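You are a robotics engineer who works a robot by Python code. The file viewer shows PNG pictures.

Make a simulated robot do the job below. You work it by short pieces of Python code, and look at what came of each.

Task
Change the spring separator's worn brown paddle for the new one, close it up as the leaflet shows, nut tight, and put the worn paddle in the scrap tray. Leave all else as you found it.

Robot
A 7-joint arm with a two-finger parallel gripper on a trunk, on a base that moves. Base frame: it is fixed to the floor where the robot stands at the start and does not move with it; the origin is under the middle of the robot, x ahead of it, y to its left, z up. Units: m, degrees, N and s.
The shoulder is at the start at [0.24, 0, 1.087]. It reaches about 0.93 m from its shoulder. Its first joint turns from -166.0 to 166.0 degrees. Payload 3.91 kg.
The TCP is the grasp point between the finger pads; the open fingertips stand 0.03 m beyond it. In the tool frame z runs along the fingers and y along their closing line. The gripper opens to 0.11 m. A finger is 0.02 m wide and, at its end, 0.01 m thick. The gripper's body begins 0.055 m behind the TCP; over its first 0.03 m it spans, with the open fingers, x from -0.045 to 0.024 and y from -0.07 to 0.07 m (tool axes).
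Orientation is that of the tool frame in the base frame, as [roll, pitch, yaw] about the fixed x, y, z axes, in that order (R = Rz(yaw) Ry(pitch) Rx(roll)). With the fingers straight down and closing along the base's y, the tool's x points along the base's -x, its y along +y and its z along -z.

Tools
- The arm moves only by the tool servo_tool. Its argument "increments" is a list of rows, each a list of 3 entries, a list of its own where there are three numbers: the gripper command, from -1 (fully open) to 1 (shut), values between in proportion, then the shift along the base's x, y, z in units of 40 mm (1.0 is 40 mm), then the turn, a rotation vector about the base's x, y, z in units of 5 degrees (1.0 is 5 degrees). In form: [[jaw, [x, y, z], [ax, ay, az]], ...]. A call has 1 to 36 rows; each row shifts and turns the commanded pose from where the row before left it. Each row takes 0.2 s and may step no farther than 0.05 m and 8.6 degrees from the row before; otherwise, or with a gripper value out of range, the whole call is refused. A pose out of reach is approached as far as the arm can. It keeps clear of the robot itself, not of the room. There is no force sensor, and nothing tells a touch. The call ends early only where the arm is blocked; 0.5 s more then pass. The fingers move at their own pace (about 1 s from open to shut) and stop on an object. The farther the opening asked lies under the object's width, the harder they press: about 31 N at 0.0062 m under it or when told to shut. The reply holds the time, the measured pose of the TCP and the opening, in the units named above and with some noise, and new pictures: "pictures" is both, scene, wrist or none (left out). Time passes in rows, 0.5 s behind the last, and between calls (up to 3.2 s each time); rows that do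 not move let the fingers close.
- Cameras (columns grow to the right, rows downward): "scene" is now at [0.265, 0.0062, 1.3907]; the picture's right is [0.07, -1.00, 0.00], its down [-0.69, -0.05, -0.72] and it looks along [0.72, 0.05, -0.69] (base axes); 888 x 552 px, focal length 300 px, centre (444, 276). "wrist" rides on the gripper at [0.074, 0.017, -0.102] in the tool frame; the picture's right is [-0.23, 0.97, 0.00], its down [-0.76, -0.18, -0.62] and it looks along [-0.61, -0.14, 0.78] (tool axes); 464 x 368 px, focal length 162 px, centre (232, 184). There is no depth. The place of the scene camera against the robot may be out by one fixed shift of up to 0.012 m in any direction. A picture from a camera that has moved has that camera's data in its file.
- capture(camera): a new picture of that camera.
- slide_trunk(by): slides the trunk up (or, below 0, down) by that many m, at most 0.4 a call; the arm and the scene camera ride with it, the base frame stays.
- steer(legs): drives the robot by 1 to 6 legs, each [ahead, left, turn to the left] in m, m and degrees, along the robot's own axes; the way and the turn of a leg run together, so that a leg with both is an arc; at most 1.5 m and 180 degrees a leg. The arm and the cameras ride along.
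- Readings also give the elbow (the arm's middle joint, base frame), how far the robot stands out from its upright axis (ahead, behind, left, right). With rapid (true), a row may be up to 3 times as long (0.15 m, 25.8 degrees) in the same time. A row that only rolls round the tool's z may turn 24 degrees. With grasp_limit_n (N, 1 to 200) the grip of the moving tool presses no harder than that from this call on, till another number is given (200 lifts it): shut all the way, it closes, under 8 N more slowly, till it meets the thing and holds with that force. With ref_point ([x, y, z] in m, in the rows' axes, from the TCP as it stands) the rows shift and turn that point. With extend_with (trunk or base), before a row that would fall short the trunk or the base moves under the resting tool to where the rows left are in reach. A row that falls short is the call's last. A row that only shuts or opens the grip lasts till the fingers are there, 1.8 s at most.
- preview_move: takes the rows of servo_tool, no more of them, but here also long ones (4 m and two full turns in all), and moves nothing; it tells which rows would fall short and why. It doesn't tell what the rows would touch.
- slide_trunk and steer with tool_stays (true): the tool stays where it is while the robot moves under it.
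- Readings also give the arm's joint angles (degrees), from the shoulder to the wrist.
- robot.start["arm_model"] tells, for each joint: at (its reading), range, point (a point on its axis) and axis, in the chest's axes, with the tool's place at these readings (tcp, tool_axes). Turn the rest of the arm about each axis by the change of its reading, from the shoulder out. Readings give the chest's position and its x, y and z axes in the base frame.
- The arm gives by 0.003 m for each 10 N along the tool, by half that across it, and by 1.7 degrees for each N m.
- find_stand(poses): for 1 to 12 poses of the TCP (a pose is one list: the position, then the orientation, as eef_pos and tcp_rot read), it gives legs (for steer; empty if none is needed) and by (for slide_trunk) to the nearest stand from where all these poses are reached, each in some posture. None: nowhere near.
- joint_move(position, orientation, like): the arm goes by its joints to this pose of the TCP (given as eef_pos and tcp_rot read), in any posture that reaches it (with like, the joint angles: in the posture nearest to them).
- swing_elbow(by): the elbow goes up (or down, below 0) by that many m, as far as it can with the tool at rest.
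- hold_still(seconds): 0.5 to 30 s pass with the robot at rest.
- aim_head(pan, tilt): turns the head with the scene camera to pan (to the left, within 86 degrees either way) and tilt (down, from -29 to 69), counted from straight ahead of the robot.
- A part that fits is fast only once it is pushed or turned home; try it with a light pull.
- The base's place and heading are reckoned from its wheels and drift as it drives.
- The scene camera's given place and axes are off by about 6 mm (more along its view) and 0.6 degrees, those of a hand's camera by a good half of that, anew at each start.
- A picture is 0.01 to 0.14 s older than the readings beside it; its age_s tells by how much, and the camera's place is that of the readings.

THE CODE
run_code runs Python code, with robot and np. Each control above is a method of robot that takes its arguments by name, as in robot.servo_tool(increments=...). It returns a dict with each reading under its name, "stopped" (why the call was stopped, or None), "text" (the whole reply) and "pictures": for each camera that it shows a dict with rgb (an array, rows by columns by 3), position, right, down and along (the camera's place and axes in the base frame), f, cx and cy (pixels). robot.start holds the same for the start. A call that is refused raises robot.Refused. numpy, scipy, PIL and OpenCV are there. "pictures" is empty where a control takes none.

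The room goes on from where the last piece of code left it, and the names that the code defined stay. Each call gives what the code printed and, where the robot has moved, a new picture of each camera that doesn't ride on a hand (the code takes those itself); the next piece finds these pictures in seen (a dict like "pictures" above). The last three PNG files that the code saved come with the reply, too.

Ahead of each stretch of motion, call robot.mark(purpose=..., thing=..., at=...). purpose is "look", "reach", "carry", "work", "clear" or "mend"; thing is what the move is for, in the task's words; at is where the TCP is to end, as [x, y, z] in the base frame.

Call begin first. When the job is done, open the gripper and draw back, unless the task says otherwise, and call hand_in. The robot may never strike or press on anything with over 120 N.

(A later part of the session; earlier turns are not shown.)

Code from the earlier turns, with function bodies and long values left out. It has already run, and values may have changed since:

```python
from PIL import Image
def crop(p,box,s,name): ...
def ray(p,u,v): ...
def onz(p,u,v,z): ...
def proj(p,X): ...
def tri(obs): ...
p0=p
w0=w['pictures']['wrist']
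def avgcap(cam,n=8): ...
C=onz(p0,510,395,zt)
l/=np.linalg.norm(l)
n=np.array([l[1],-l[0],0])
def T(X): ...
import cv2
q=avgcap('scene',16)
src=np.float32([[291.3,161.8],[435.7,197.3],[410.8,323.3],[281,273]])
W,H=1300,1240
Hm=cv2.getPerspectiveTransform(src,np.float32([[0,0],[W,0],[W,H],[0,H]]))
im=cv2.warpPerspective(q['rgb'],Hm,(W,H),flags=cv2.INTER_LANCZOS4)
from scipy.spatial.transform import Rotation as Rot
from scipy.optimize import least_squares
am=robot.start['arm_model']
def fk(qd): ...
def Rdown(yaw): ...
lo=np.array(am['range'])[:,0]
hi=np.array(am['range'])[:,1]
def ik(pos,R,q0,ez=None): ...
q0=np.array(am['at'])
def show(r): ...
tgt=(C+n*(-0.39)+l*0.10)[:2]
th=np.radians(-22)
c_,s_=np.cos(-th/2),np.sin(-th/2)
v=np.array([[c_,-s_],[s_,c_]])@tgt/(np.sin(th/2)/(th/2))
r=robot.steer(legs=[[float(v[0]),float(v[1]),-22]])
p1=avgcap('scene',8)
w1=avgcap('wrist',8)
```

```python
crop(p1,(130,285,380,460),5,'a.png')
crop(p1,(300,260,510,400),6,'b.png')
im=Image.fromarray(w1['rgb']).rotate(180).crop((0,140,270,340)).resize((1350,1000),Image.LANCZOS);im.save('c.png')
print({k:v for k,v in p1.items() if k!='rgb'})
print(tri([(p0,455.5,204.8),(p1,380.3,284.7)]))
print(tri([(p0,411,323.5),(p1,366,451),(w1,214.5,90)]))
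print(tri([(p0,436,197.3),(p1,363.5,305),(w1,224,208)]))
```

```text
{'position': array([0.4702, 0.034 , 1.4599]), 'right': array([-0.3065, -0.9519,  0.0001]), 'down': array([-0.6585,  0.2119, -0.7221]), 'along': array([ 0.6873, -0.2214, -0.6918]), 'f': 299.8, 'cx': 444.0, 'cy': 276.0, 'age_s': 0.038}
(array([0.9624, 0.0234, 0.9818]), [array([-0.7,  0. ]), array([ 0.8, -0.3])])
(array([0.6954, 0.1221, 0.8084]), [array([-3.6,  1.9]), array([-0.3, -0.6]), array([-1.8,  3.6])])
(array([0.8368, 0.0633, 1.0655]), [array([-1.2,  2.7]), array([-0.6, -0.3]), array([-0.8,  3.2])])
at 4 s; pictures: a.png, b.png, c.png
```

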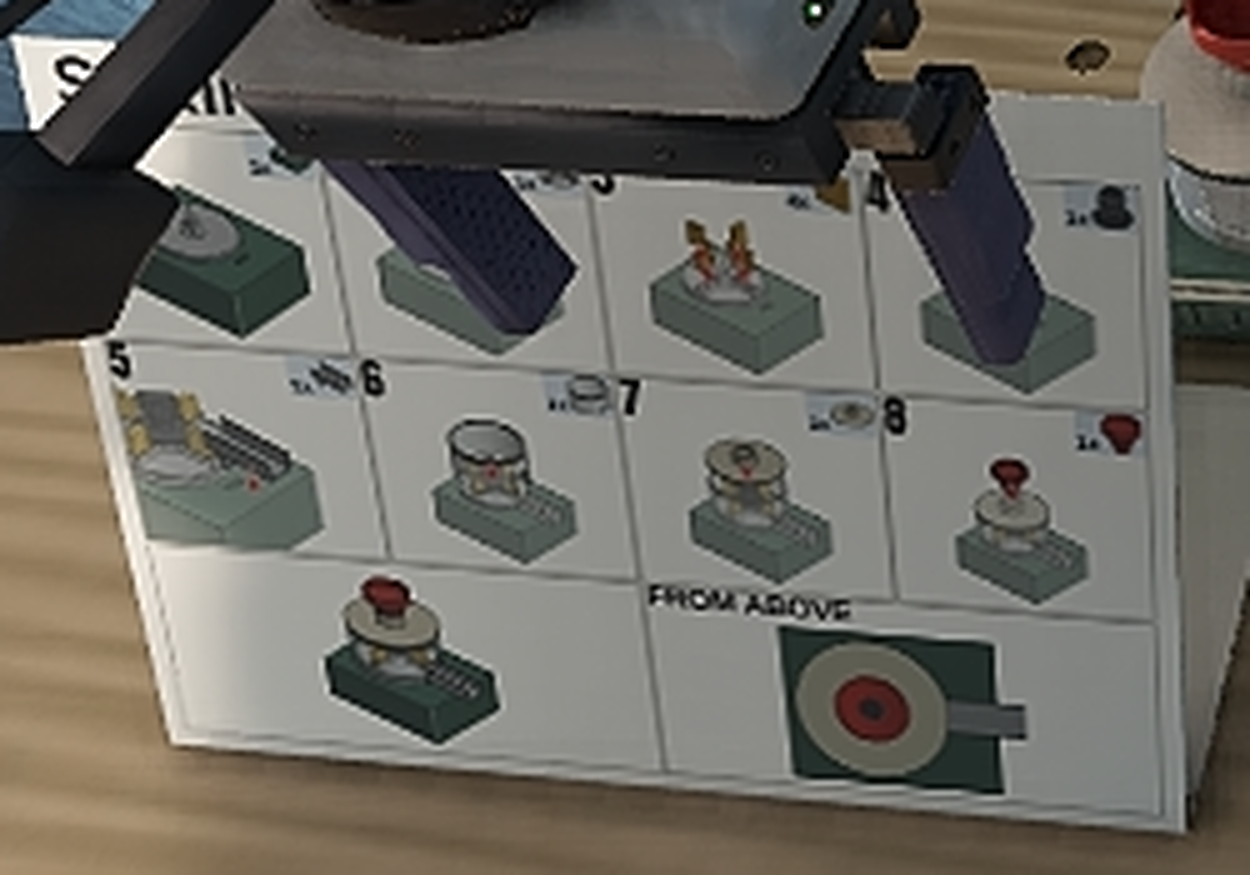

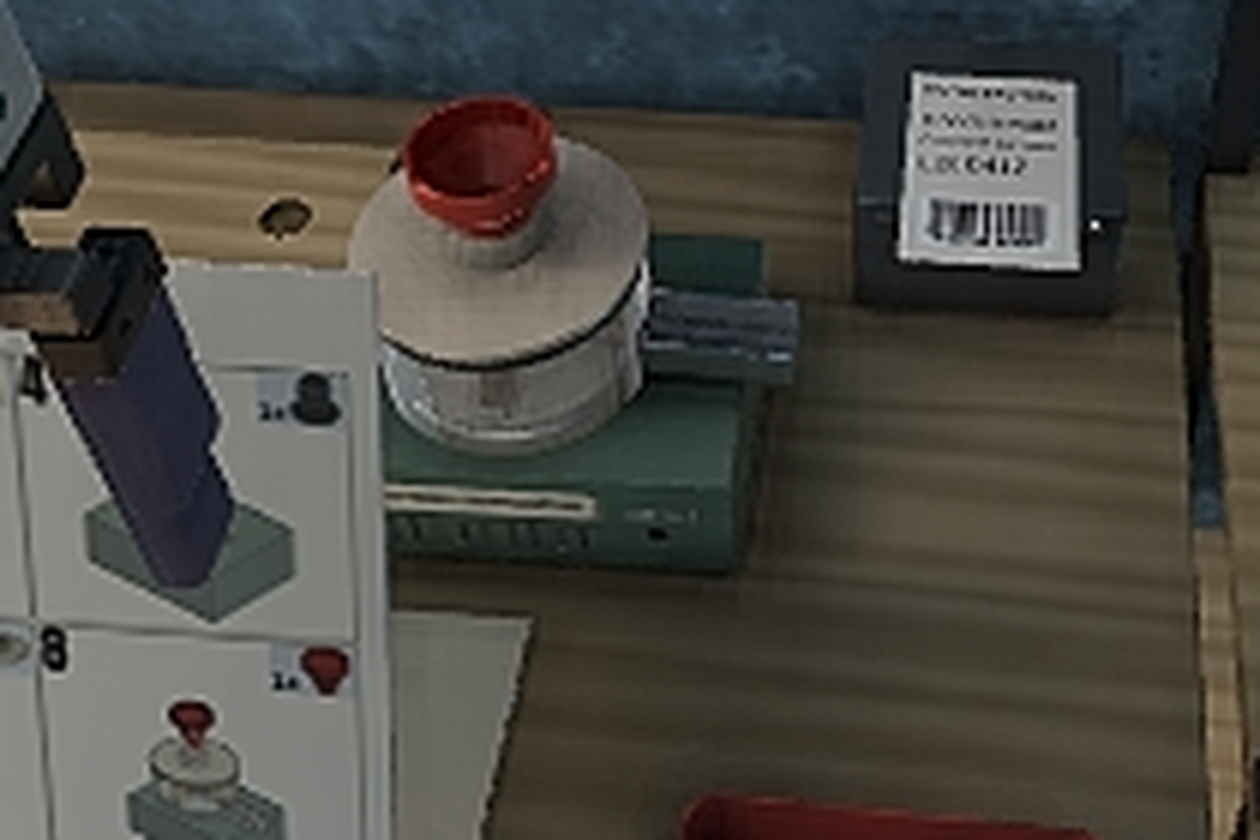

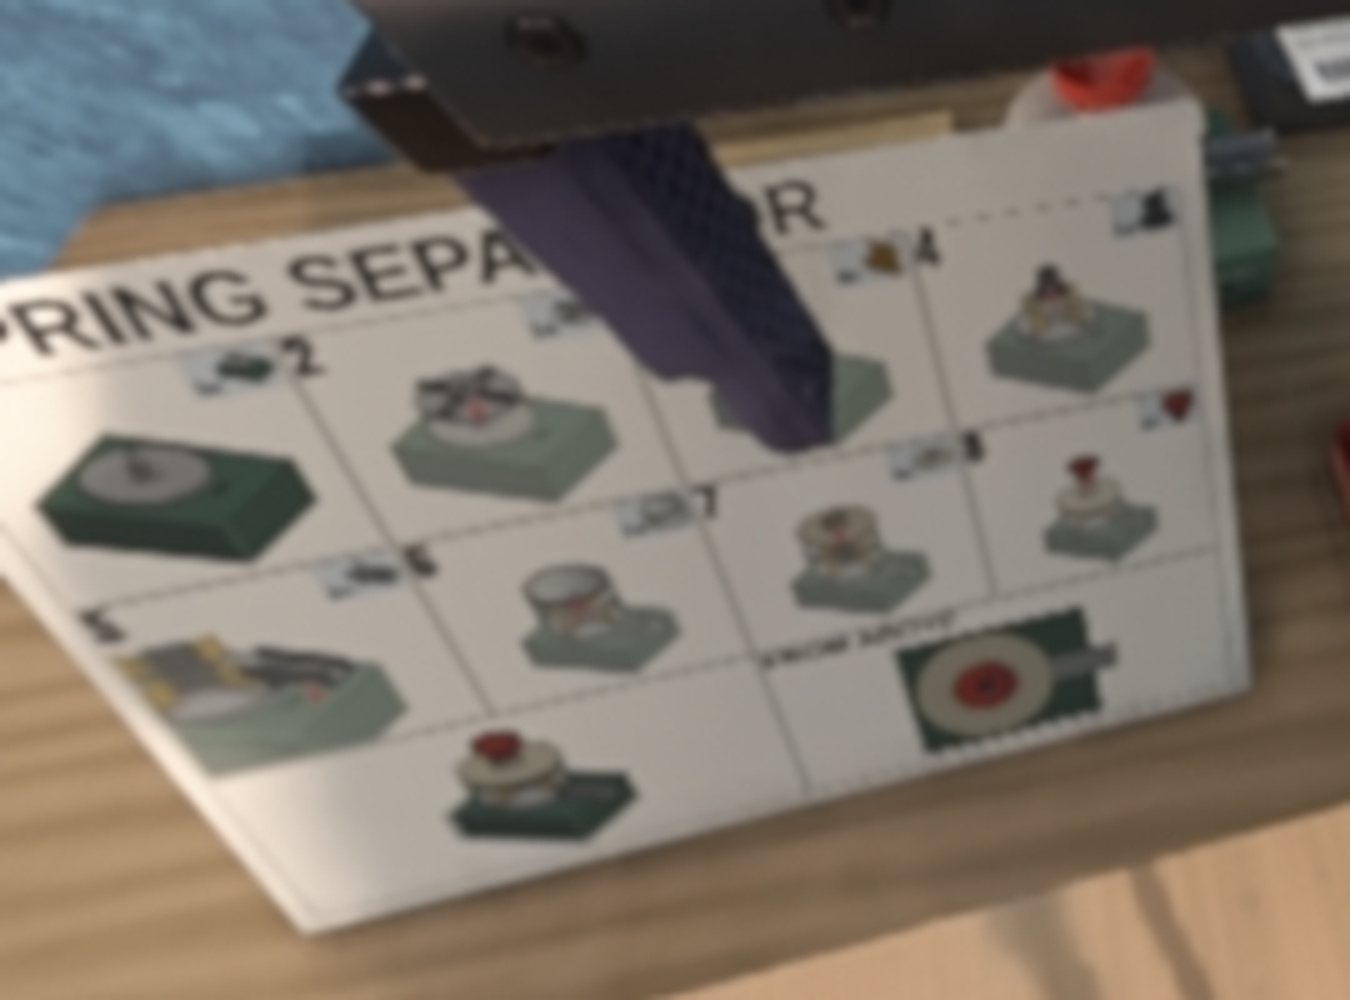

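```python
cs=[robot.capture(camera='wrist') for i in range(6)]
for c in cs: pp=c['pictures']['wrist'];print(pp['position'],pp['right'],pp['down'],pp['along'])
print(cs[0]['text'],cs[0]['taken'])
zt=0.795
a=onz(p1,0,449,zt);b=onz(p1,390,492,zt);print(a,b,np.degrees(np.arctan2(*(a-b)[[1,0]])))
for nm,uv in dict(sepFR=(423,355.3),sepFL=(365,353),boxFL=(443,310.5),boxFR=(485.5,312.5),wallL=(310,274.5),wallR=(440,280),trayFR=(481,457),hole=(347.5,296),edge=(505,440)).items(): print(nm,T(onz(p1,*uv,zt)))
print(T(np.array([0.9624,0.0234,0.9818])),T(np.array([0.8368,0.0633,1.0655])),T(np.array([0.7223,0.1639,1.1673])))
print('shelf top corner',tri([(p0,609,128),(p1,520,175)]),T(tri([(p0,609,128),(p1,520,175)])[0]),T(tri([(p0,586,203),(p1,543,293)])[0]))
```

```text
[0.6595 0.206  1.2691] [ 0.5697  0.8218 -0.    ] [ 0.6422 -0.4451  0.6241] [ 0.5128 -0.3556 -0.7814]
[0.6595 0.206  1.2691] [ 0.5697  0.8218 -0.    ] [ 0.6422 -0.4451  0.6241] [ 0.5128 -0.3556 -0.7814]
[0.6595 0.206  1.2691] [ 0.5697  0.8218 -0.    ] [ 0.6422 -0.4451  0.6241] [ 0.5128 -0.3556 -0.7814]
[0.6595 0.206  1.2691] [ 0.5697  0.8218 -0.    ] [ 0.6422 -0.4451  0.6241] [ 0.5128 -0.3556 -0.7814]
[0.6595 0.206  1.2691] [ 0.5697  0.8218 -0.    ] [ 0.6422 -0.4451  0.6241] [ 0.5128 -0.3556 -0.7814]
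[0.6595 0.206  1.2691] [ 0.5697  0.8218 -0.    ] [ 0.6422 -0.4451  0.6241] [ 0.5128 -0.3556 -0.7814]
taken 
[0.9267 0.82   0.795 ] [0.6173 0.0904 0.795 ] 67.0161400848583
sepFR [0.2749 0.1863 0.795 ]
sepFL [0.2711 0.3334 0.795 ]
boxFL [0.4233 0.1467 0.795 ]
boxFR [0.4244 0.0256 0.795 ]
wallL [0.5424 0.5852 0.795 ]
wallR [0.5467 0.1652 0.795 ]
trayFR [0.0577 0.0452 0.795 ]
hole [0.4591 0.4363 0.795 ]
edge [ 0.092  -0.0043  0.795 ]
[0.3342 0.2788 0.9818] [0.2028 0.269  1.0655] [0.0591 0.3197 1.1673]
shelf top corner (array([ 1.0367, -0.3306,  1.1548]), [array([-0.4,  0.2]), array([ 0.3, -0.2])]) [ 0.5351 -0.022   1.1548] [ 0.1791 -0.0171  1.1422]
at 4 s; pictures: none, as the robot has not moved
```

```python
from scipy.spatial.transform import Slerp
from scipy.interpolate import PchipInterpolator
def W(d,la,z): X=C+n*d+l*la; return np.array([X[0],X[1],z])
def Rr(e): return Rot.from_euler('xyz',e,degrees=True)
def jw(width): return float(np.clip(1-2*width/0.11,-1,1))
S=dict(pos=np.array(r['eef_pos']),R=Rr(r['tcp_rot']),jaw=-1.0,last=r)
def plan(wps,v=0.035,wv=7.5,ease=True):
    """wps: list of (pos, yaw or Rot or None, jaw or None); one flowing path"""
    P=[S['pos']];Rs=[S['R']];J=[S['jaw']]
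    for p_,y_,j_ in wps:
        P.append(np.array(p_,float) if p_ is not None else P[-1])
        Rs.append(Rs[-1] if y_ is None else (y_ if isinstance(y_,Rot) else Rr([180,0,y_])))
        J.append(J[-1] if j_ is None else j_)
    P=np.array(P)
    seg=[max(np.linalg.norm(P[i+1]-P[i])/v,np.degrees((Rs[i+1]*Rs[i].inv()).magnitude())/wv,1e-3) for i in range(len(wps))]
    s=np.r_[0,np.cumsum(seg)]
    f=PchipInterpolator(s,P) if len(wps)>1 else (lambda x:P[0]+(P[1]-P[0])*x/s[-1])
    sl=Slerp(s,Rot.concatenate(Rs))
    N=max(1,int(np.ceil(s[-1]+(1 if ease and s[-1]>1.5 else 0))))
    while True:
        wgt=np.ones(N)
        if ease and N>=3: wgt[0]=wgt[-1]=0.5
        ts=np.minimum(np.cumsum(wgt)/wgt.sum()*s[-1],s[-1])
        rows=[];pp=P[0];RR=Rs[0];ok=True
        for t in ts:
            pn=f(t);Rn=sl([t])[0];dv=np.degrees((Rn*RR.inv()).as_rotvec())
            if np.linalg.norm(pn-pp)>0.049 or np.linalg.norm(dv)>max(8.5,wv):ok=False
            k=min(np.searchsorted(s,t-1e-9),len(J)-1)
            rows.append([float(J[max(k,1)]),[float(x) for x in (pn-pp)/0.04],[float(x) for x in dv/5]]);pp=pn;RR=Rn
        if ok:break
        N+=1
    return rows,P[-1],Rs[-1],J[-1]
LOG=[]
def run(rows,pe,Re,je,**kw):
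    for i in range(0,len(rows),36):
        r=robot.servo_tool(increments=rows[i:i+36],**kw)
        if r['stopped']:break
    S['last']=r;S['jaw']=je
    if r['stopped']: S['pos']=np.array(r['eef_pos']);S['R']=Rr(r['tcp_rot']);print(r['text'])
    else: S['pos']=pe;S['R']=Re
    e=np.array(r['eef_pos'])-pe; er=np.degrees((Rr(r['tcp_rot'])*Re.inv()).as_rotvec())
    LOG.append((pe,Re,r))
    print('t',r['time'],'stop',r['stopped'],'pos',r['eef_pos'],'err mm',(e*1000).round(1),'rot',r['tcp_rot'],'err',er.round(1),'w',r['grip_width'],'q',r['joint angles'],'elbow',T(np.array(r['elbow'])).round(3),'chest z',r['chest position'][2])
    return r
def go(wps,v=0.035,wv=7.5,ease=True,**kw): return run(*plan(wps,v,wv,ease),**kw)
def grip(j,nrows=1,**kw): return run([[float(j),[0,0,0],[0,0,0]]]*nrows,S['pos'],S['R'],j,**kw)
def mark(pu,th,at): robot.mark(purpose=pu,thing=th,at=[float(x) for x in at])
PIC={}
def snap(name,scale=2.6,rot=True,fn='a.png'):
    q=avgcap('wrist',6);q['tcp']=np.array(S['last']['eef_pos']);q['R']=Rr(S['last']['tcp_rot']);q['cmd']=S['pos'].copy();q['cmdR']=S['R'];q['w']=S['last']['grip_width'];PIC[name]=q
    crop(q,(0,0,464,280),scale,fn);return q
F=np.array([0.9624,0.0234,0.982])
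wps=[(W(0.22,0.29,1.15),165,None),([F[0],F[1],1.07],172,None)]
print(robot.preview_move(increments=plan(wps)[0])['text'])
mark('reach','funnel',[F[0],F[1],0.98])
go(wps);snap('f1')
```

```text
every row is in reach
t 6.1 stop None pos [0.9632, 0.0213, 1.0694] err mm [ 0.8 -2.1 -0.6] rot [-179.8, 0.2, 171.9] err [-0.2 -0.2 -0.1] w 0.1102 q [-69.7, 105.4, 86.4, 96.6, 74.3, 91.6, 138.8] elbow [-0.005  0.412  1.256] chest z 1.1567
at 6 s; pictures: scene, a.png
```

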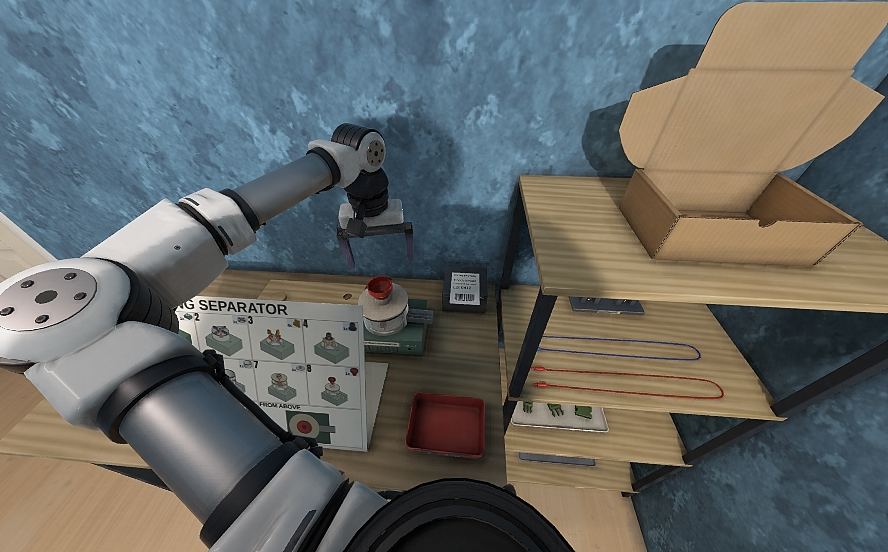

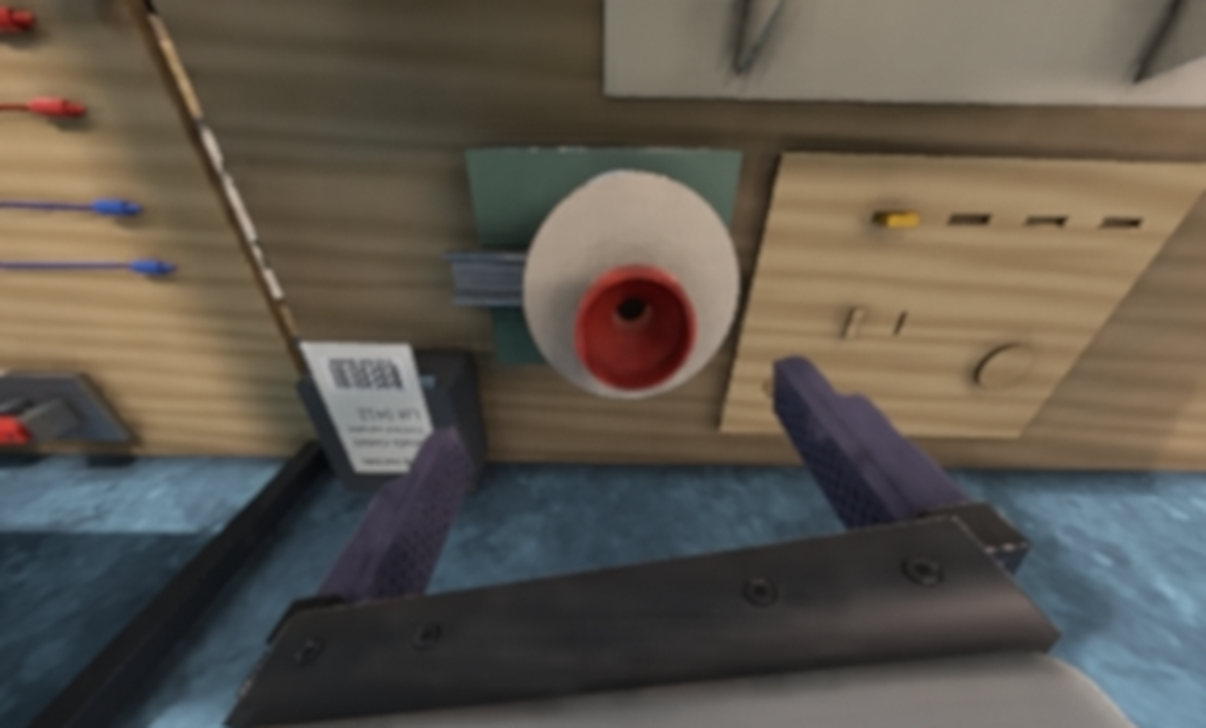

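```python
def ortho(p,z,d0,d1,l0,l1,res=0.0005,fn='a.png',grid=0.02,gain=1.0):
    # top view in table frame: up = depth, left = +lateral
    ds=np.arange(d1,d0,-res);ls=np.arange(l1,l0,-res)
    LL,DD=np.meshgrid(ls,ds)
    X=C[None,None,:]+DD[...,None]*n+LL[...,None]*l;X[...,2]=z
    rr=X-p['position'];zz=rr@p['along']
    u=p['cx']+p['f']*(rr@p['right'])/zz-0.5;v=p['cy']+p['f']*(rr@p['down'])/zz-0.5
    im=cv2.remap(p['rgb'],u.astype(np.float32),v.astype(np.float32),cv2.INTER_CUBIC)
    im=np.clip(im*gain,0,255).astype(np.uint8)
    if grid:
        for g in np.arange(np.ceil(d0/grid)*grid,d1,grid):
            y=int(round((d1-g)/res));cv2.line(im,(0,y),(10,y),(0,255,255),1);cv2.putText(im,'%.3f'%g,(12,y+4),0,0.38,(0,255,255),1)
            for h in np.arange(np.ceil(l0/grid)*grid,l1,grid):
                x=int(round((l1-h)/res));cv2.circle(im,(x,y),1,(0,255,255),-1)
        for h in np.arange(np.ceil(l0/grid)*grid,l1,grid):
            x=int(round((l1-h)/res));cv2.line(im,(x,0),(x,10),(0,255,255),1);cv2.putText(im,'%.3f'%h,(x-16,22),0,0.36,(0,255,255),1)
    if fn:Image.fromarray(im).save(fn)
    return im
f1=PIC['f1'];p2=avgcap('scene',8)
ortho(f1,0.81,0.22,0.58,0.0,0.68,0.0005,'a.png')
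crop(f1,(165,50,305,165),9,'b.png')
crop(f1,(270,50,464,180),7,'c.png')
```

```text
at 6 s; pictures: a.png, b.png, c.png
```

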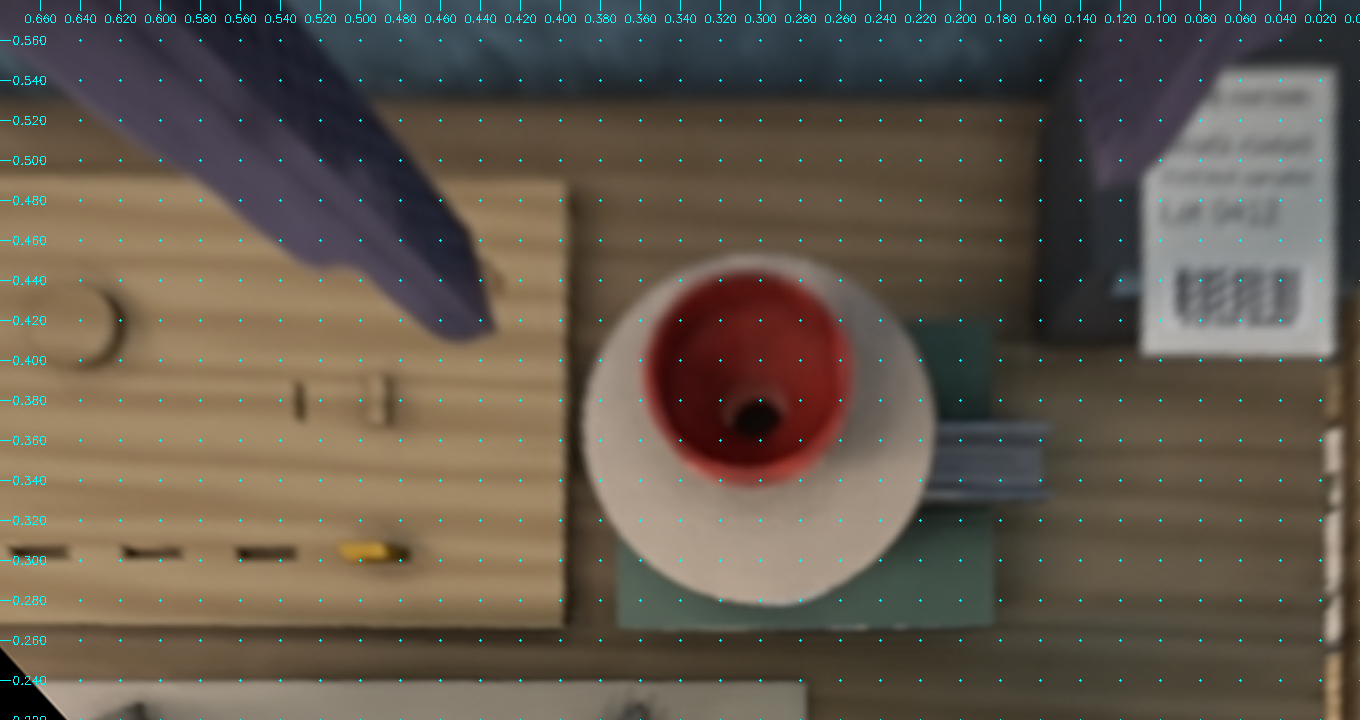

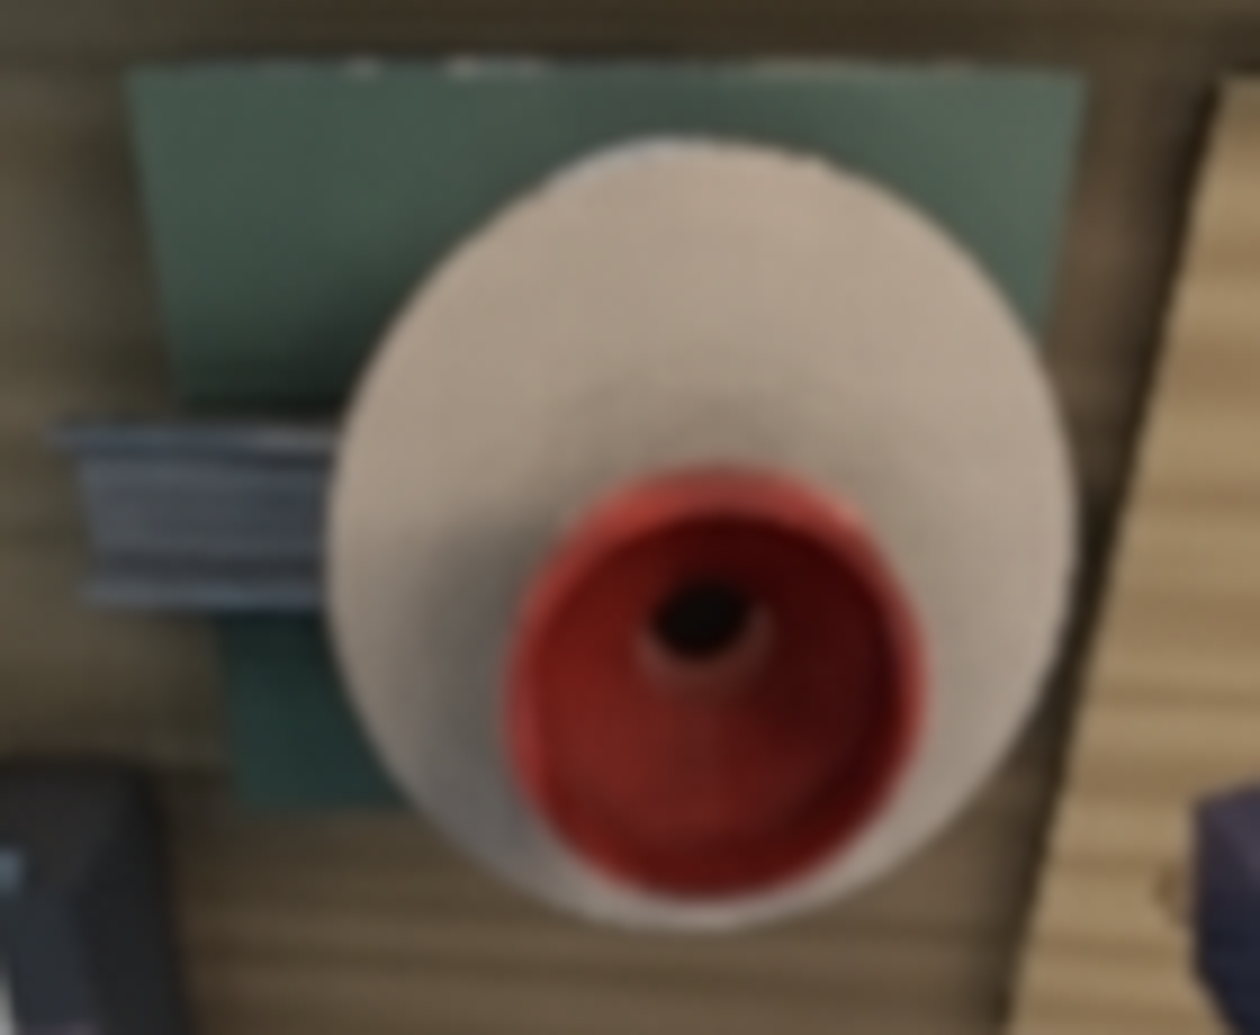

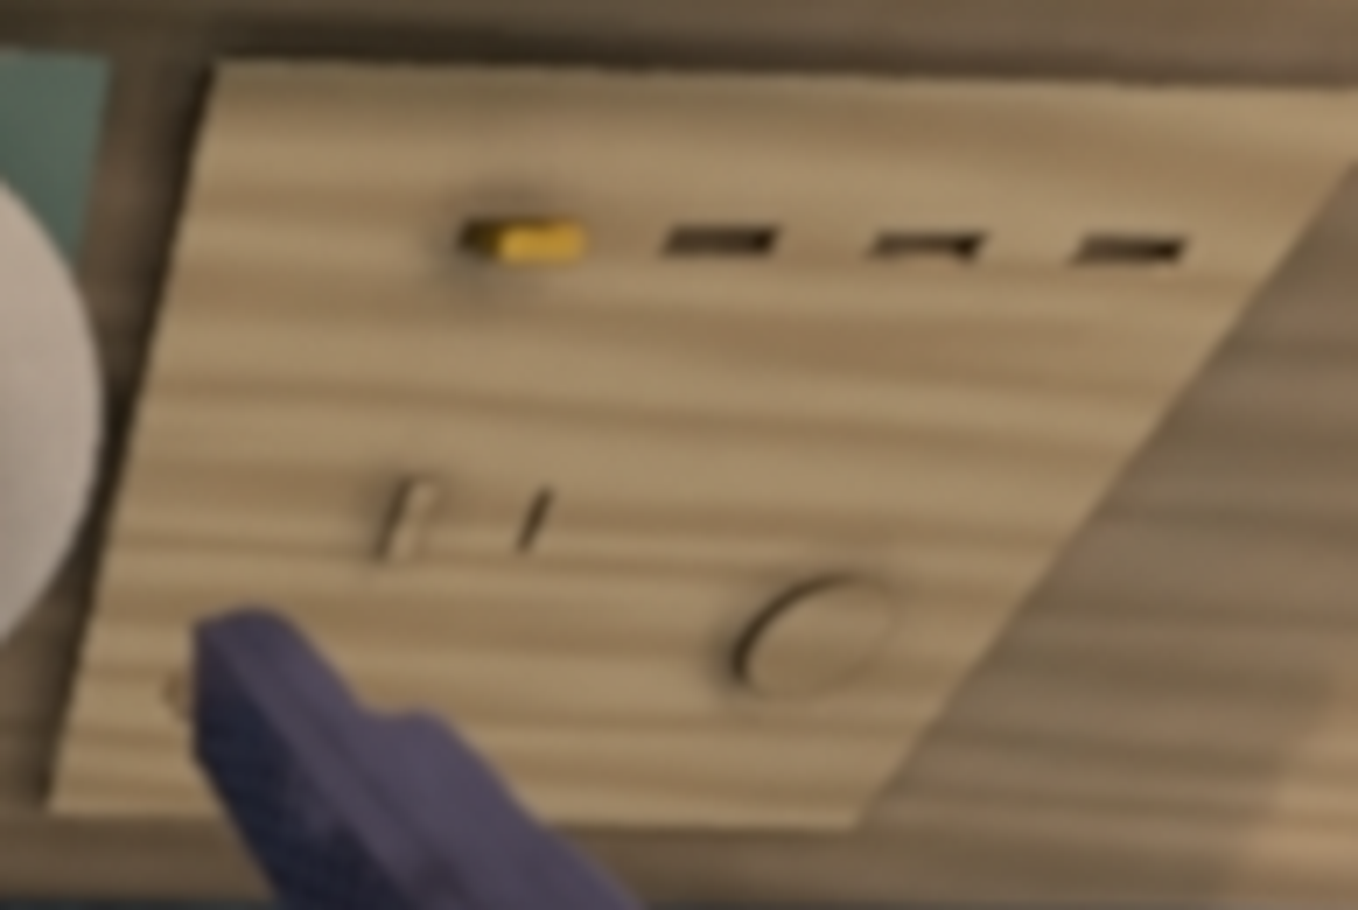

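```python
def tool2w(p,x): return p['tcp']+p['R'].apply(x)
Rm=f1['R'].as_matrix()
print('cam in tool',Rm.T@(f1['position']-f1['tcp']),Rm.T@f1['right'],Rm.T@f1['down'],Rm.T@f1['along'])
def overlay(p,box,s,pts=(),curves=(),fn='a.png',gain=1.0):
    im=Image.fromarray(np.clip(p['rgb']*float(gain),0,255).astype(np.uint8)).crop(box);im=np.array(im.resize((int(im.width*s),int(im.height*s)),Image.BICUBIC))
    for X in pts:
        u=(proj(p,X)-box[:2])*s;cv2.circle(im,(int(u[0]),int(u[1])),3,(0,255,0),-1)
    for cv in curves:
        u=np.array([(proj(p,X)-box[:2])*s for X in cv]);cv2.polylines(im,[u.round().astype(np.int32)],False,(0,255,0),1,cv2.LINE_AA)
    if fn:Image.fromarray(im).save(fn)
    return im
def circ(c,r,N=73): a=np.linspace(0,2*np.pi,N);return np.array(c)+r*np.c_[np.cos(a),np.sin(a),0*a]
cur=[[tool2w(f1,[x,y,z]) for x,z in [(0.01,-0.03),(0.01,0.03),(-0.01,0.03),(-0.01,-0.03)]] for y in (0.055,-0.055)]
overlay(f1,(110,125,390,240),5,[tool2w(f1,[x,y,0]) for x in (0.01,-0.01) for y in (0.055,-0.055)],cur,'a.png',1.8)
crop(p2,(325,190,440,360),7,'b.png')
```

```text
cam in tool [ 0.0722  0.017  -0.1024] [-0.2253  0.9743 -0.0027] [-0.7625 -0.1781 -0.6221] [-0.6066 -0.138   0.783 ]
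at 6 s; pictures: a.png, b.png
```

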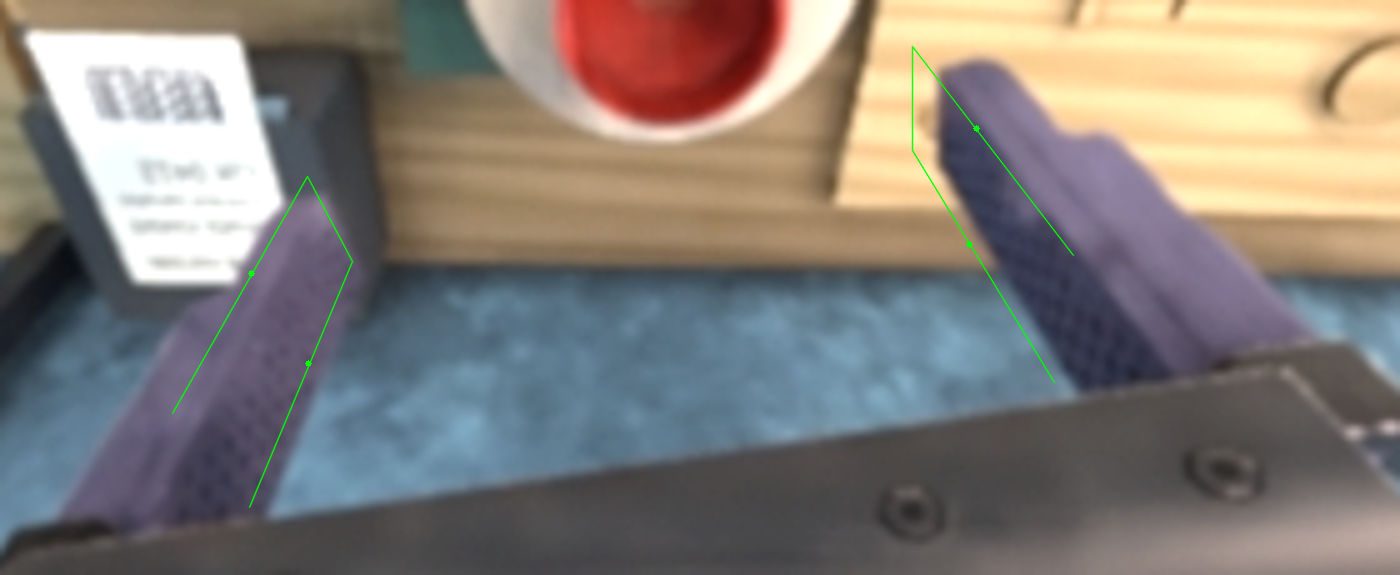

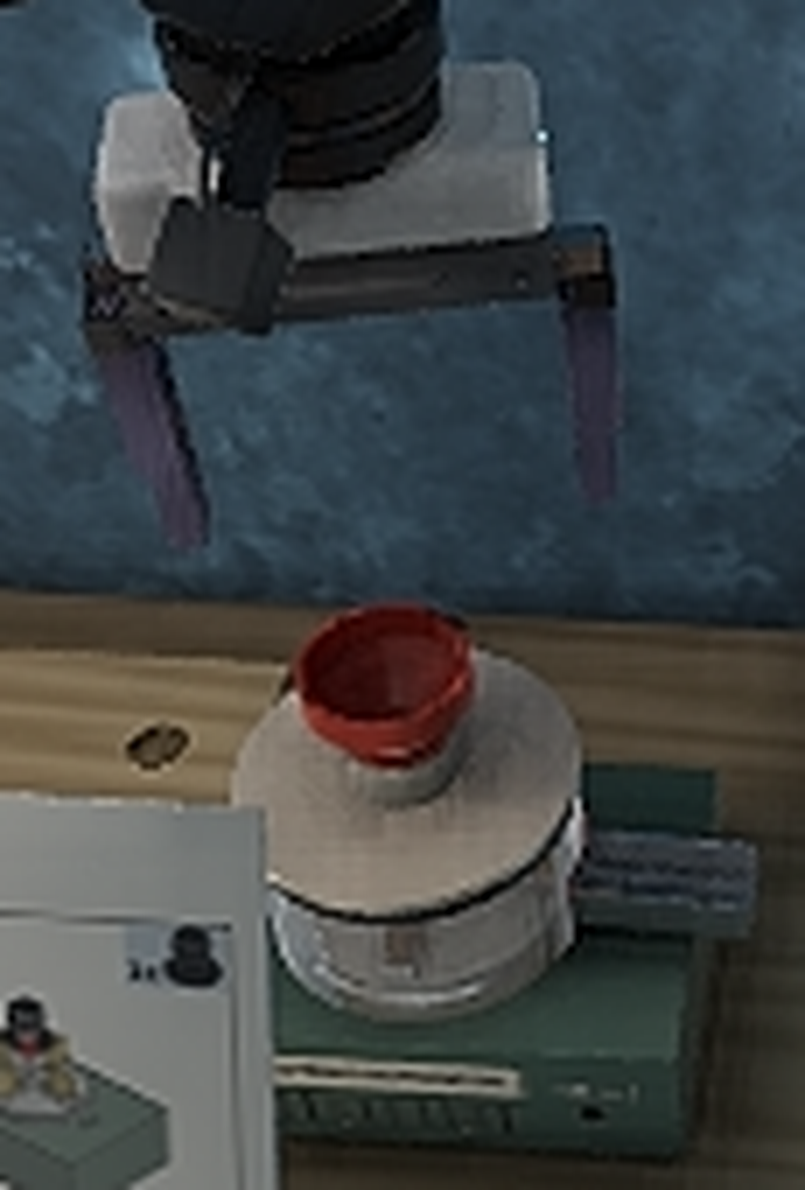

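```python
for nm,pp in (('f1',f1),):
    Rm=pp['cmdR'].as_matrix();print('cam in cmd tool',Rm.T@(pp['position']-pp['cmd']),Rm.T@pp['right'],Rm.T@pp['down'],Rm.T@pp['along'])
def cpts(box,s,L): return [(box[0]+x/s,box[1]+y/s) for x,y in L]
lid_f1=cpts((165,50),9,[(700,140),(850,172),(980,275),(1050,400),(1077,520),(1062,640),(1000,770),(900,865),(780,918),(680,930),(560,905),(440,825),(360,710),(328,570),(345,440),(410,310),(520,200)])
fun_f1=cpts((165,50),9,[(505,690),(520,780),(580,860),(690,903),(800,882),(880,815),(928,700),(915,610),(520,610)])
lid_p2=cpts((325,190),7,[(232,790),(245,740),(285,697),(490,652),(545,680),(578,735),(580,785),(550,840),(490,888),(420,912),(350,912),(285,885)])
fun_p2=cpts((325,190),7,[(296,678),(310,640),(350,612),(400,603),(450,615),(474,650),(465,685),(425,715),(375,726),(320,712)])
lid_p0=cpts((425,190),12,[(108,360),(130,305),(200,255),(500,240),(590,290),(620,360),(595,435),(500,495),(370,520),(240,495),(140,435)])
fun_p0=cpts((425,190),12,[(238,170),(270,115),(370,88),(460,112),(497,165),(460,215),(370,232),(280,218)])
def fitc(obs,x0,z=None):
    def f(x):
        zz=x[2] if z is None else z
        r=[]
        for p_,pts in obs:
            for u,v in pts:
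                X=onz(p_,u,v,zz);r.append((np.linalg.norm(X[:2]-x[:2])-x[3])*p_['f']/np.linalg.norm(X-p_['position']))
        return r+[(x[2]-x0[2])*1e-3]
    s=least_squares(f,x0);return s.x,np.std(s.fun).round(2)
for nm,a,b,c_,x0 in (('lid',lid_f1,lid_p2,lid_p0,[0.96,0.02,0.93,0.057]),('fun',fun_f1,fun_p2,fun_p0,[0.96,0.02,0.98,0.03])):
    for ob in ([(f1,a),(p2,b)],[(f1,a),(p0,c_)],[(p2,b),(p0,c_)]):
        x,e=fitc(ob,x0);print(nm,x,T(x[:3]),e)
    for z in (x0[2]-0.01,x0[2],x0[2]+0.01): print('  z',z,fitc([(f1,a)],x0,z)[0],fitc([(p2,b)],x0,z)[0])
# the fingertips in the scene view
for y,uv in ((0.059,(325+187/7,190+545/7)),(-0.059,(325+598/7,190+499/7))):
    print(proj(p2,f1['cmd']+f1['cmdR'].apply([0,y,0.028])),uv)
```

```text
cam in cmd tool [ 0.0715  0.0155 -0.1015] [-0.227   0.9739 -0.0001] [-0.76   -0.1773 -0.6254] [-0.6091 -0.1418  0.7804]
lid [0.9673 0.0347 0.923  0.0604] [0.3346 0.2911 0.923 ] 1.95
lid [0.9649 0.0346 0.9317 0.0586] [0.3324 0.2901 0.9317] 2.72
lid [0.952  0.0235 0.9416 0.0582] [0.3246 0.275  0.9416] 0.96
  z 0.92 [0.9678 0.0374 0.93   0.0609] [0.9716 0.0257 0.93   0.0604]
  z 0.93 [0.9648 0.0379 0.93   0.0585] [0.9623 0.0259 0.93   0.0593]
  z 0.9400000000000001 [0.9619 0.0383 0.93   0.0561] [0.953  0.026  0.93   0.0582]
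fun [0.9669 0.0344 0.9763 0.0281] [0.3344 0.2907 0.9763] 2.18
fun [0.9634 0.0353 0.9847 0.0275] [0.3308 0.2902 0.9847] 2.75
fun [0.9525 0.0241 0.992  0.028 ] [0.3248 0.2758 0.992 ] 0.77
  z 0.97 [0.9677 0.0368 0.98   0.0294] [0.9749 0.0255 0.98   0.0286]
  z 0.98 [0.964  0.0374 0.98   0.0279] [0.9646 0.0257 0.98   0.0281]
  z 0.99 [0.9604 0.038  0.98   0.0265] [0.9543 0.0259 0.98   0.0275]
[348.2731 267.6313] (351.7142857142857, 267.8571428571429)
[405.1686 261.2522] (410.42857142857144, 261.2857142857143)
at 6 s; pictures: none, as the robot has not moved
```

```python
for pp in (p1,p2,seen['scene']): print(pp['position'],pp['right'],pp['down'],pp['along'])
r=S['last'];print(r['text'])
print(r['pictures'].keys())
t_,R_,_=fk(r['joint angles']);A=np.array(r['chest axes'])
print(np.array(r['chest position'])+Rot.from_euler('z',r['robot x, y, heading'][2],degrees=True).apply(t_))
```

```text
[0.4702 0.034  1.4599] [-0.3065 -0.9519  0.0001] [-0.6585  0.2119 -0.7221] [ 0.6873 -0.2214 -0.6918]
[0.4701 0.0343 1.4599] [-0.3067 -0.9518  0.0001] [-0.6581  0.212  -0.7225] [ 0.6876 -0.2216 -0.6914]
[0.4701 0.0343 1.4599] [-0.3067 -0.9518  0.0001] [-0.6581  0.212  -0.7225] [ 0.6876 -0.2216 -0.6914]
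time: 6.1
eef_pos: [0.9632, 0.0213, 1.0694]
tcp_rot: [-179.8, 0.2, 171.9]
grip_width: 0.1102
joint angles: [-69.7, 105.4, 86.4, 96.6, 74.3, 91.6, 138.8]
elbow: [0.6975, 0.2736, 1.2559]
joints allow a turn about the tool's z of: [30.0, -310.0]
trunk travel left (down, up): [-0.672, 0.011]
robot x, y, heading: [0.2205, 0.1255, -21.8]
stands out: [0.776, 0.34, 0.385, 0.34]
chest position: [0.3512, 0.0747, 1.1567]
chest axes: [[0.9298, -0.3681, 0.0001], [0.3681, 0.9298, -0.0001], [0.0, 0.0001, 1.0]]
head pan, tilt: [3.7, 43.7]
dict_keys([])
[0.9624 0.0199 1.0696]
at 6 s; pictures: none, as the robot has not moved
```

```python
R0=np.array(am['tool_axes']).T
MOUNT=R0.T@np.c_[w0['right'],w0['down'],w0['along']]
U_,_,V_=np.linalg.svd(MOUNT);MOUNT=U_@V_
MT=np.array([0.074,0.017,-0.102])
def hand(p):
    Rc=np.c_[p['right'],p['down'],p['along']];Rh=Rot.from_matrix(Rc@MOUNT.T)
    return np.array(p['position'])-Rh.apply(MT),Rh
def snap(name,scale=2.6,fn='a.png',sync=True,gain=1.3):
    q=avgcap('wrist',6);q['tcp'],q['R']=hand(q);q['eef']=np.array(S['last']['eef_pos']);q['cmd']=S['pos'].copy();q['cmdR']=S['R'];q['w']=S['last']['grip_width'];PIC[name]=q
    print(name,'hand',q['tcp'],q['R'].as_euler('xyz',degrees=True).round(2),'hand-cmd mm',((q['tcp']-S['pos'])*1000).round(1),'T',T(q['tcp']))
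    if sync:S['pos']=q['tcp'].copy()
    if fn:overlay(q,(0,0,464,280),scale,fn=fn,gain=gain)
    return q
f1['eef']=f1['tcp'];f1['tcp'],f1['R']=hand(f1);print(f1['tcp'],f1['R'].as_euler('xyz',degrees=True))
S['pos']=f1['tcp'].copy()
AX=np.array([0.967,0.0345])
mark('reach','funnel',[*AX,0.988])
go([([*AX,1.03],None,jw(0.085)),([*AX,0.988],None,jw(0.078))],v=0.028)
f2=snap('f2');s2=avgcap('scene',6);crop(s2,(325,210,440,360),7,'b.png')
```

```text
[0.9651 0.0216 1.0697] [179.9627   0.1905 172.0303]
t 7.4 stop None pos [0.9644, 0.0348, 0.9877] err mm [-2.6  0.3 -0.3] rot [-179.9, 0.2, 171.9] err [-0.1 -0.2 -0.1] w 0.0778 q [-71.0, 99.5, 92.8, 99.1, 81.1, 85.7, 139.0] elbow [-0.005  0.424  1.214] chest z 1.1567
f2 hand [0.9656 0.036  0.9881] [179.99   0.24 171.9 ] hand-cmd mm [-1.4  1.5  0.1] T [0.3325 0.2917 0.9881]
at 7 s; pictures: scene, a.png, b.png
```

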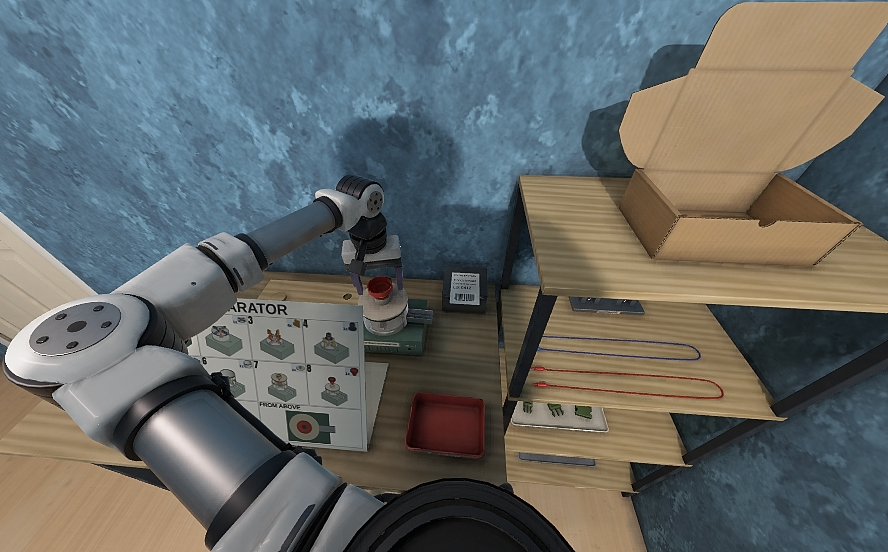

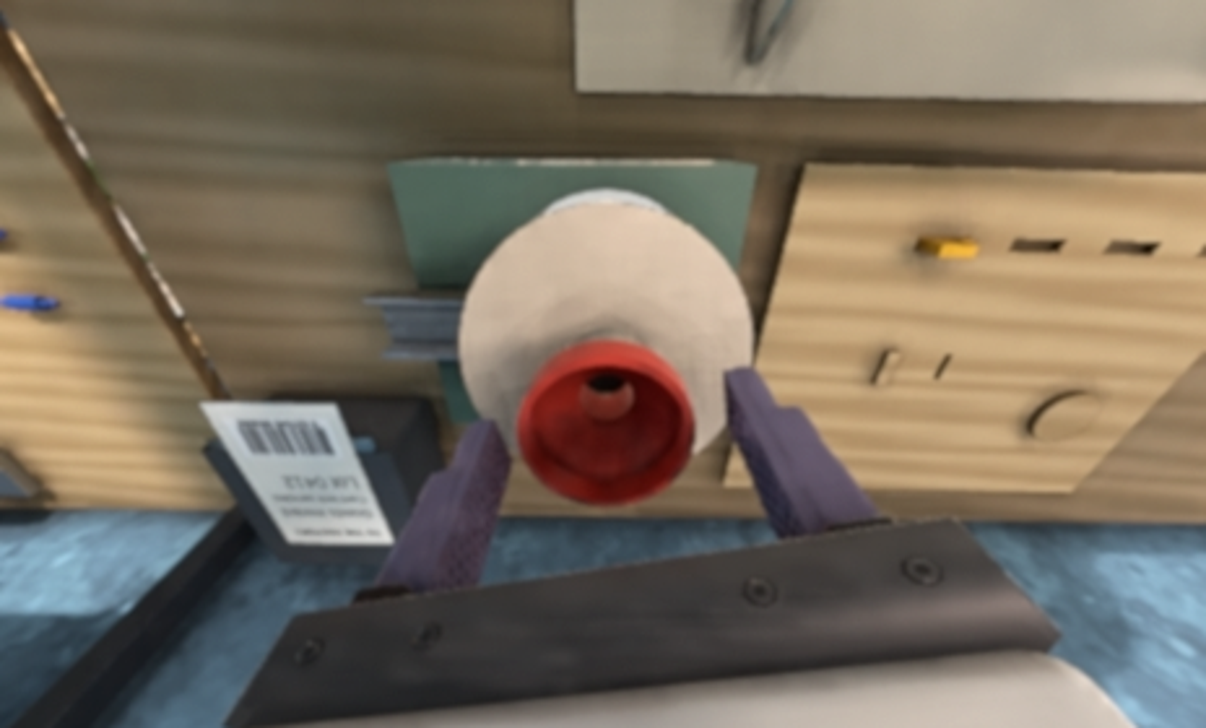

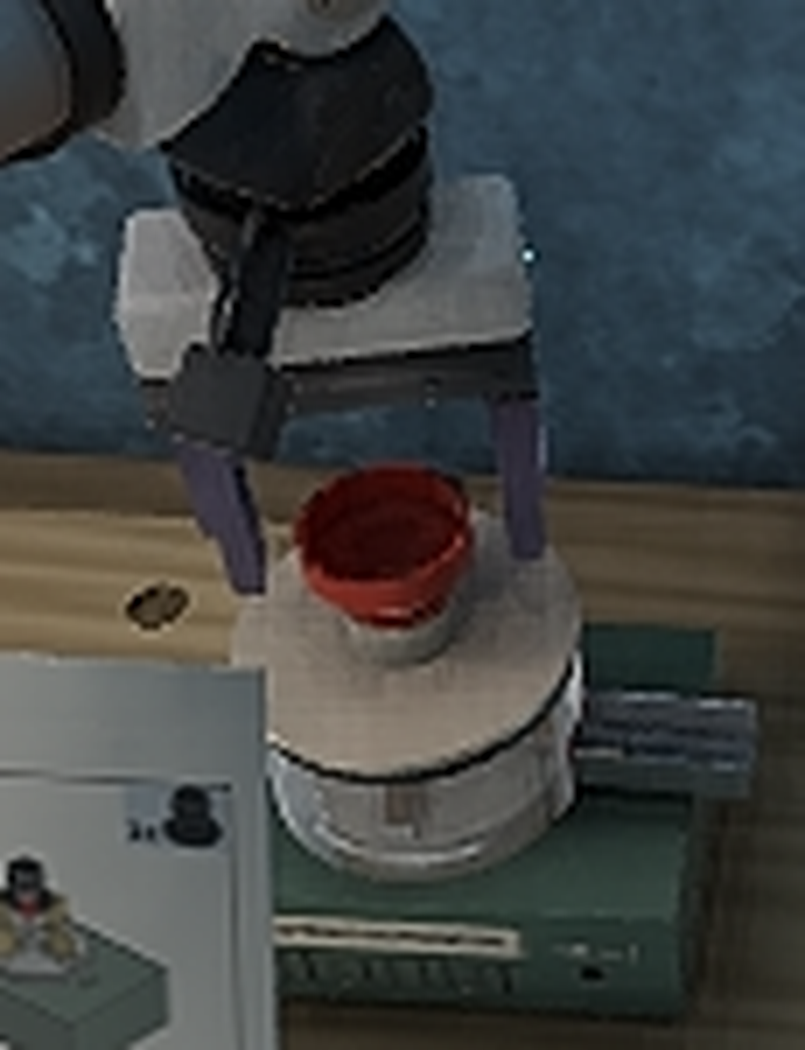

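```python
from scipy.ndimage import map_coordinates
def chan(p,k):
    a=p['rgb'].astype(float)
    if k=='red':return a[...,0]-a[...,1]
    if k=='redn':return (a[...,0]-a[...,1])/(a.sum(2)+30)*300
    if k=='yel':return (a[...,0]+a[...,1])/2-a[...,2]
    return a.mean(2)
def edges(p,c,r,k,sign,rng=4,angs=None,minG=3):
    A=chan(p,k);out=[]
    for a in (np.radians(angs) if angs is not None else np.linspace(0,2*np.pi,48,endpoint=False)):
        e=np.array([np.cos(a),np.sin(a),0]);u=proj(p,c+r*e);tg=proj(p,c+r*e+1e-4*np.array([-e[1],e[0],0]))-u
        nn=np.array([tg[1],-tg[0]]);nn/=np.linalg.norm(nn)
        if nn@(proj(p,c+(r+1e-3)*e)-u)<0:nn=-nn
        ts=np.arange(-rng,rng+.01,0.1);pts=u+ts[:,None]*nn
        v=map_coordinates(A,[pts[:,1]-0.5,pts[:,0]-0.5],order=3,mode='nearest');g=np.gradient(v,0.1)*sign
        i=np.argmax(g)
        if 2<i<len(ts)-3 and g[i]>minG: out.append(tuple(pts[i]))
    return out
def fitc(obs,x0,z=None,r=None):
    def f(x):
        zz=x[2] if z is None else z;rr=x[3] if r is None else r
        res=[]
        for p_,pts in obs:
            for u,v in pts:
                X=onz(p_,u,v,zz);res.append((np.linalg.norm(X[:2]-x[:2])-rr)*p_['f']/np.linalg.norm(X-p_['position']))
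        return res+[(x[2]-x0[2])*1e-3,(x[3]-x0[3])*1e-3]
    s=least_squares(f,x0,loss='soft_l1',f_scale=0.3);x=s.x
    if z is not None:x[2]=z
    if r is not None:x[3]=r
    return x,np.median(np.abs(s.fun)).round(2)
ca=np.array([0.9655,0.0373,0.976])
ea=edges(f1,ca,0.0285,'redn',-1,angs=np.arange(-110,110,6));eb=edges(f2,ca,0.0285,'redn',-1,angs=np.arange(-110,110,6),rng=5)
x,e=fitc([(f1,ea),(f2,eb)],[*ca,0.028]);print('funnel',x,e,len(ea),len(eb))
for z in (0.97,0.975,0.98):print(fitc([(f1,ea)],x,z),fitc([(f2,eb)],x,z))
xf=x
cl=np.array([0.9665,0.0375,0.923])
la=edges(f1,cl,0.06,'g',-1,angs=np.r_[40:140:5,215:320:5]);lb=edges(f2,cl,0.06,'g',-1,angs=np.r_[50:140:5,215:300:5])
x,e=fitc([(f1,la),(f2,lb)],[*cl,0.06]);print('lid',x,e,len(la),len(lb));xl=x
cur=[[tool2w(f2,[x_,y,z]) for x_,z in [(0.01,-0.03),(0.01,0.03),(-0.01,0.03),(-0.01,-0.03)]] for y in (f2['w']/2,-f2['w']/2)]
overlay(f2,(135,60,345,235),6,[xf[:3]],cur+[circ(xf[:3],xf[3]),circ(xl[:3],xl[3])],'a.png',1.3)
for nm,a,b in (('board FR',(270+217/7,50+63/7),(805/2.6,164/2.6)),('board BR',(270+48/7,50+812/7),(723/2.6,485/2.6)),('board BL',(270+853/7,50+828/7),(1072/2.6,491/2.6)),('slot2',(270+720/7,50+241/7),(1037/2.6,245/2.6)),('sepFR',(165+128/9,50+68/9),(389/2.6,165/2.6)),('sepFL',(165+1085/9,50+75/9),(756/2.6,166/2.6)),('leaf foot',(605/2.6,96/2.6),(576/2.6,92/2.6))):
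    X,e=tri([(f1,*a),(f2,*b)]);print(nm,X,T(X),e)
```

```text
funnel [0.9636 0.0373 0.9779 0.0273] 0.19 35 36
(array([0.9665, 0.0365, 0.97  , 0.0284]), np.float64(0.18)) (array([0.9686, 0.0355, 0.97  , 0.0293]), np.float64(0.15))
(array([0.9647, 0.0368, 0.975 , 0.0276]), np.float64(0.18)) (array([0.9655, 0.0367, 0.975 , 0.0281]), np.float64(0.15))
(array([0.9629, 0.0371, 0.98  , 0.0269]), np.float64(0.18)) (array([0.9624, 0.0378, 0.98  , 0.0269]), np.float64(0.15))
lid [0.9652 0.0373 0.9266 0.0594] 0.22 41 30
board FR [0.9474 0.1675 0.7857] [0.2666 0.4069 0.7857] [array([ 0.2, -0.3]), array([-0.2,  0.4])]
board BR [1.1569 0.076  0.8002] [0.4951 0.4001 0.8002] [array([-0.1, -0. ]), array([0.2, 0. ])]
board BL [1.2741 0.3643 0.8029] [0.4964 0.7113 0.8029] [array([ 0., -0.]), array([-0.1,  0. ])]
slot2 [1.0352 0.2875 0.8045] [0.3034 0.551  0.8045] [array([ 0.2, -0.3]), array([-0.4,  0.4])]
sepFR [ 0.8689 -0.0273  0.8599] [0.2664 0.1969 0.8599] [array([-0. , -0.3]), array([0.1, 0.4])]
sepFL [0.9311 0.1292 0.8326] [0.2657 0.3653 0.8326] [array([ 0.1, -0.1]), array([-0.1,  0.1])]
leaf foot [0.8744 0.0575 0.8256] [0.2398 0.2776 0.8256] [array([ 0. , -0.4]), array([-0. ,  0.6])]
at 7 s; pictures: a.png
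```

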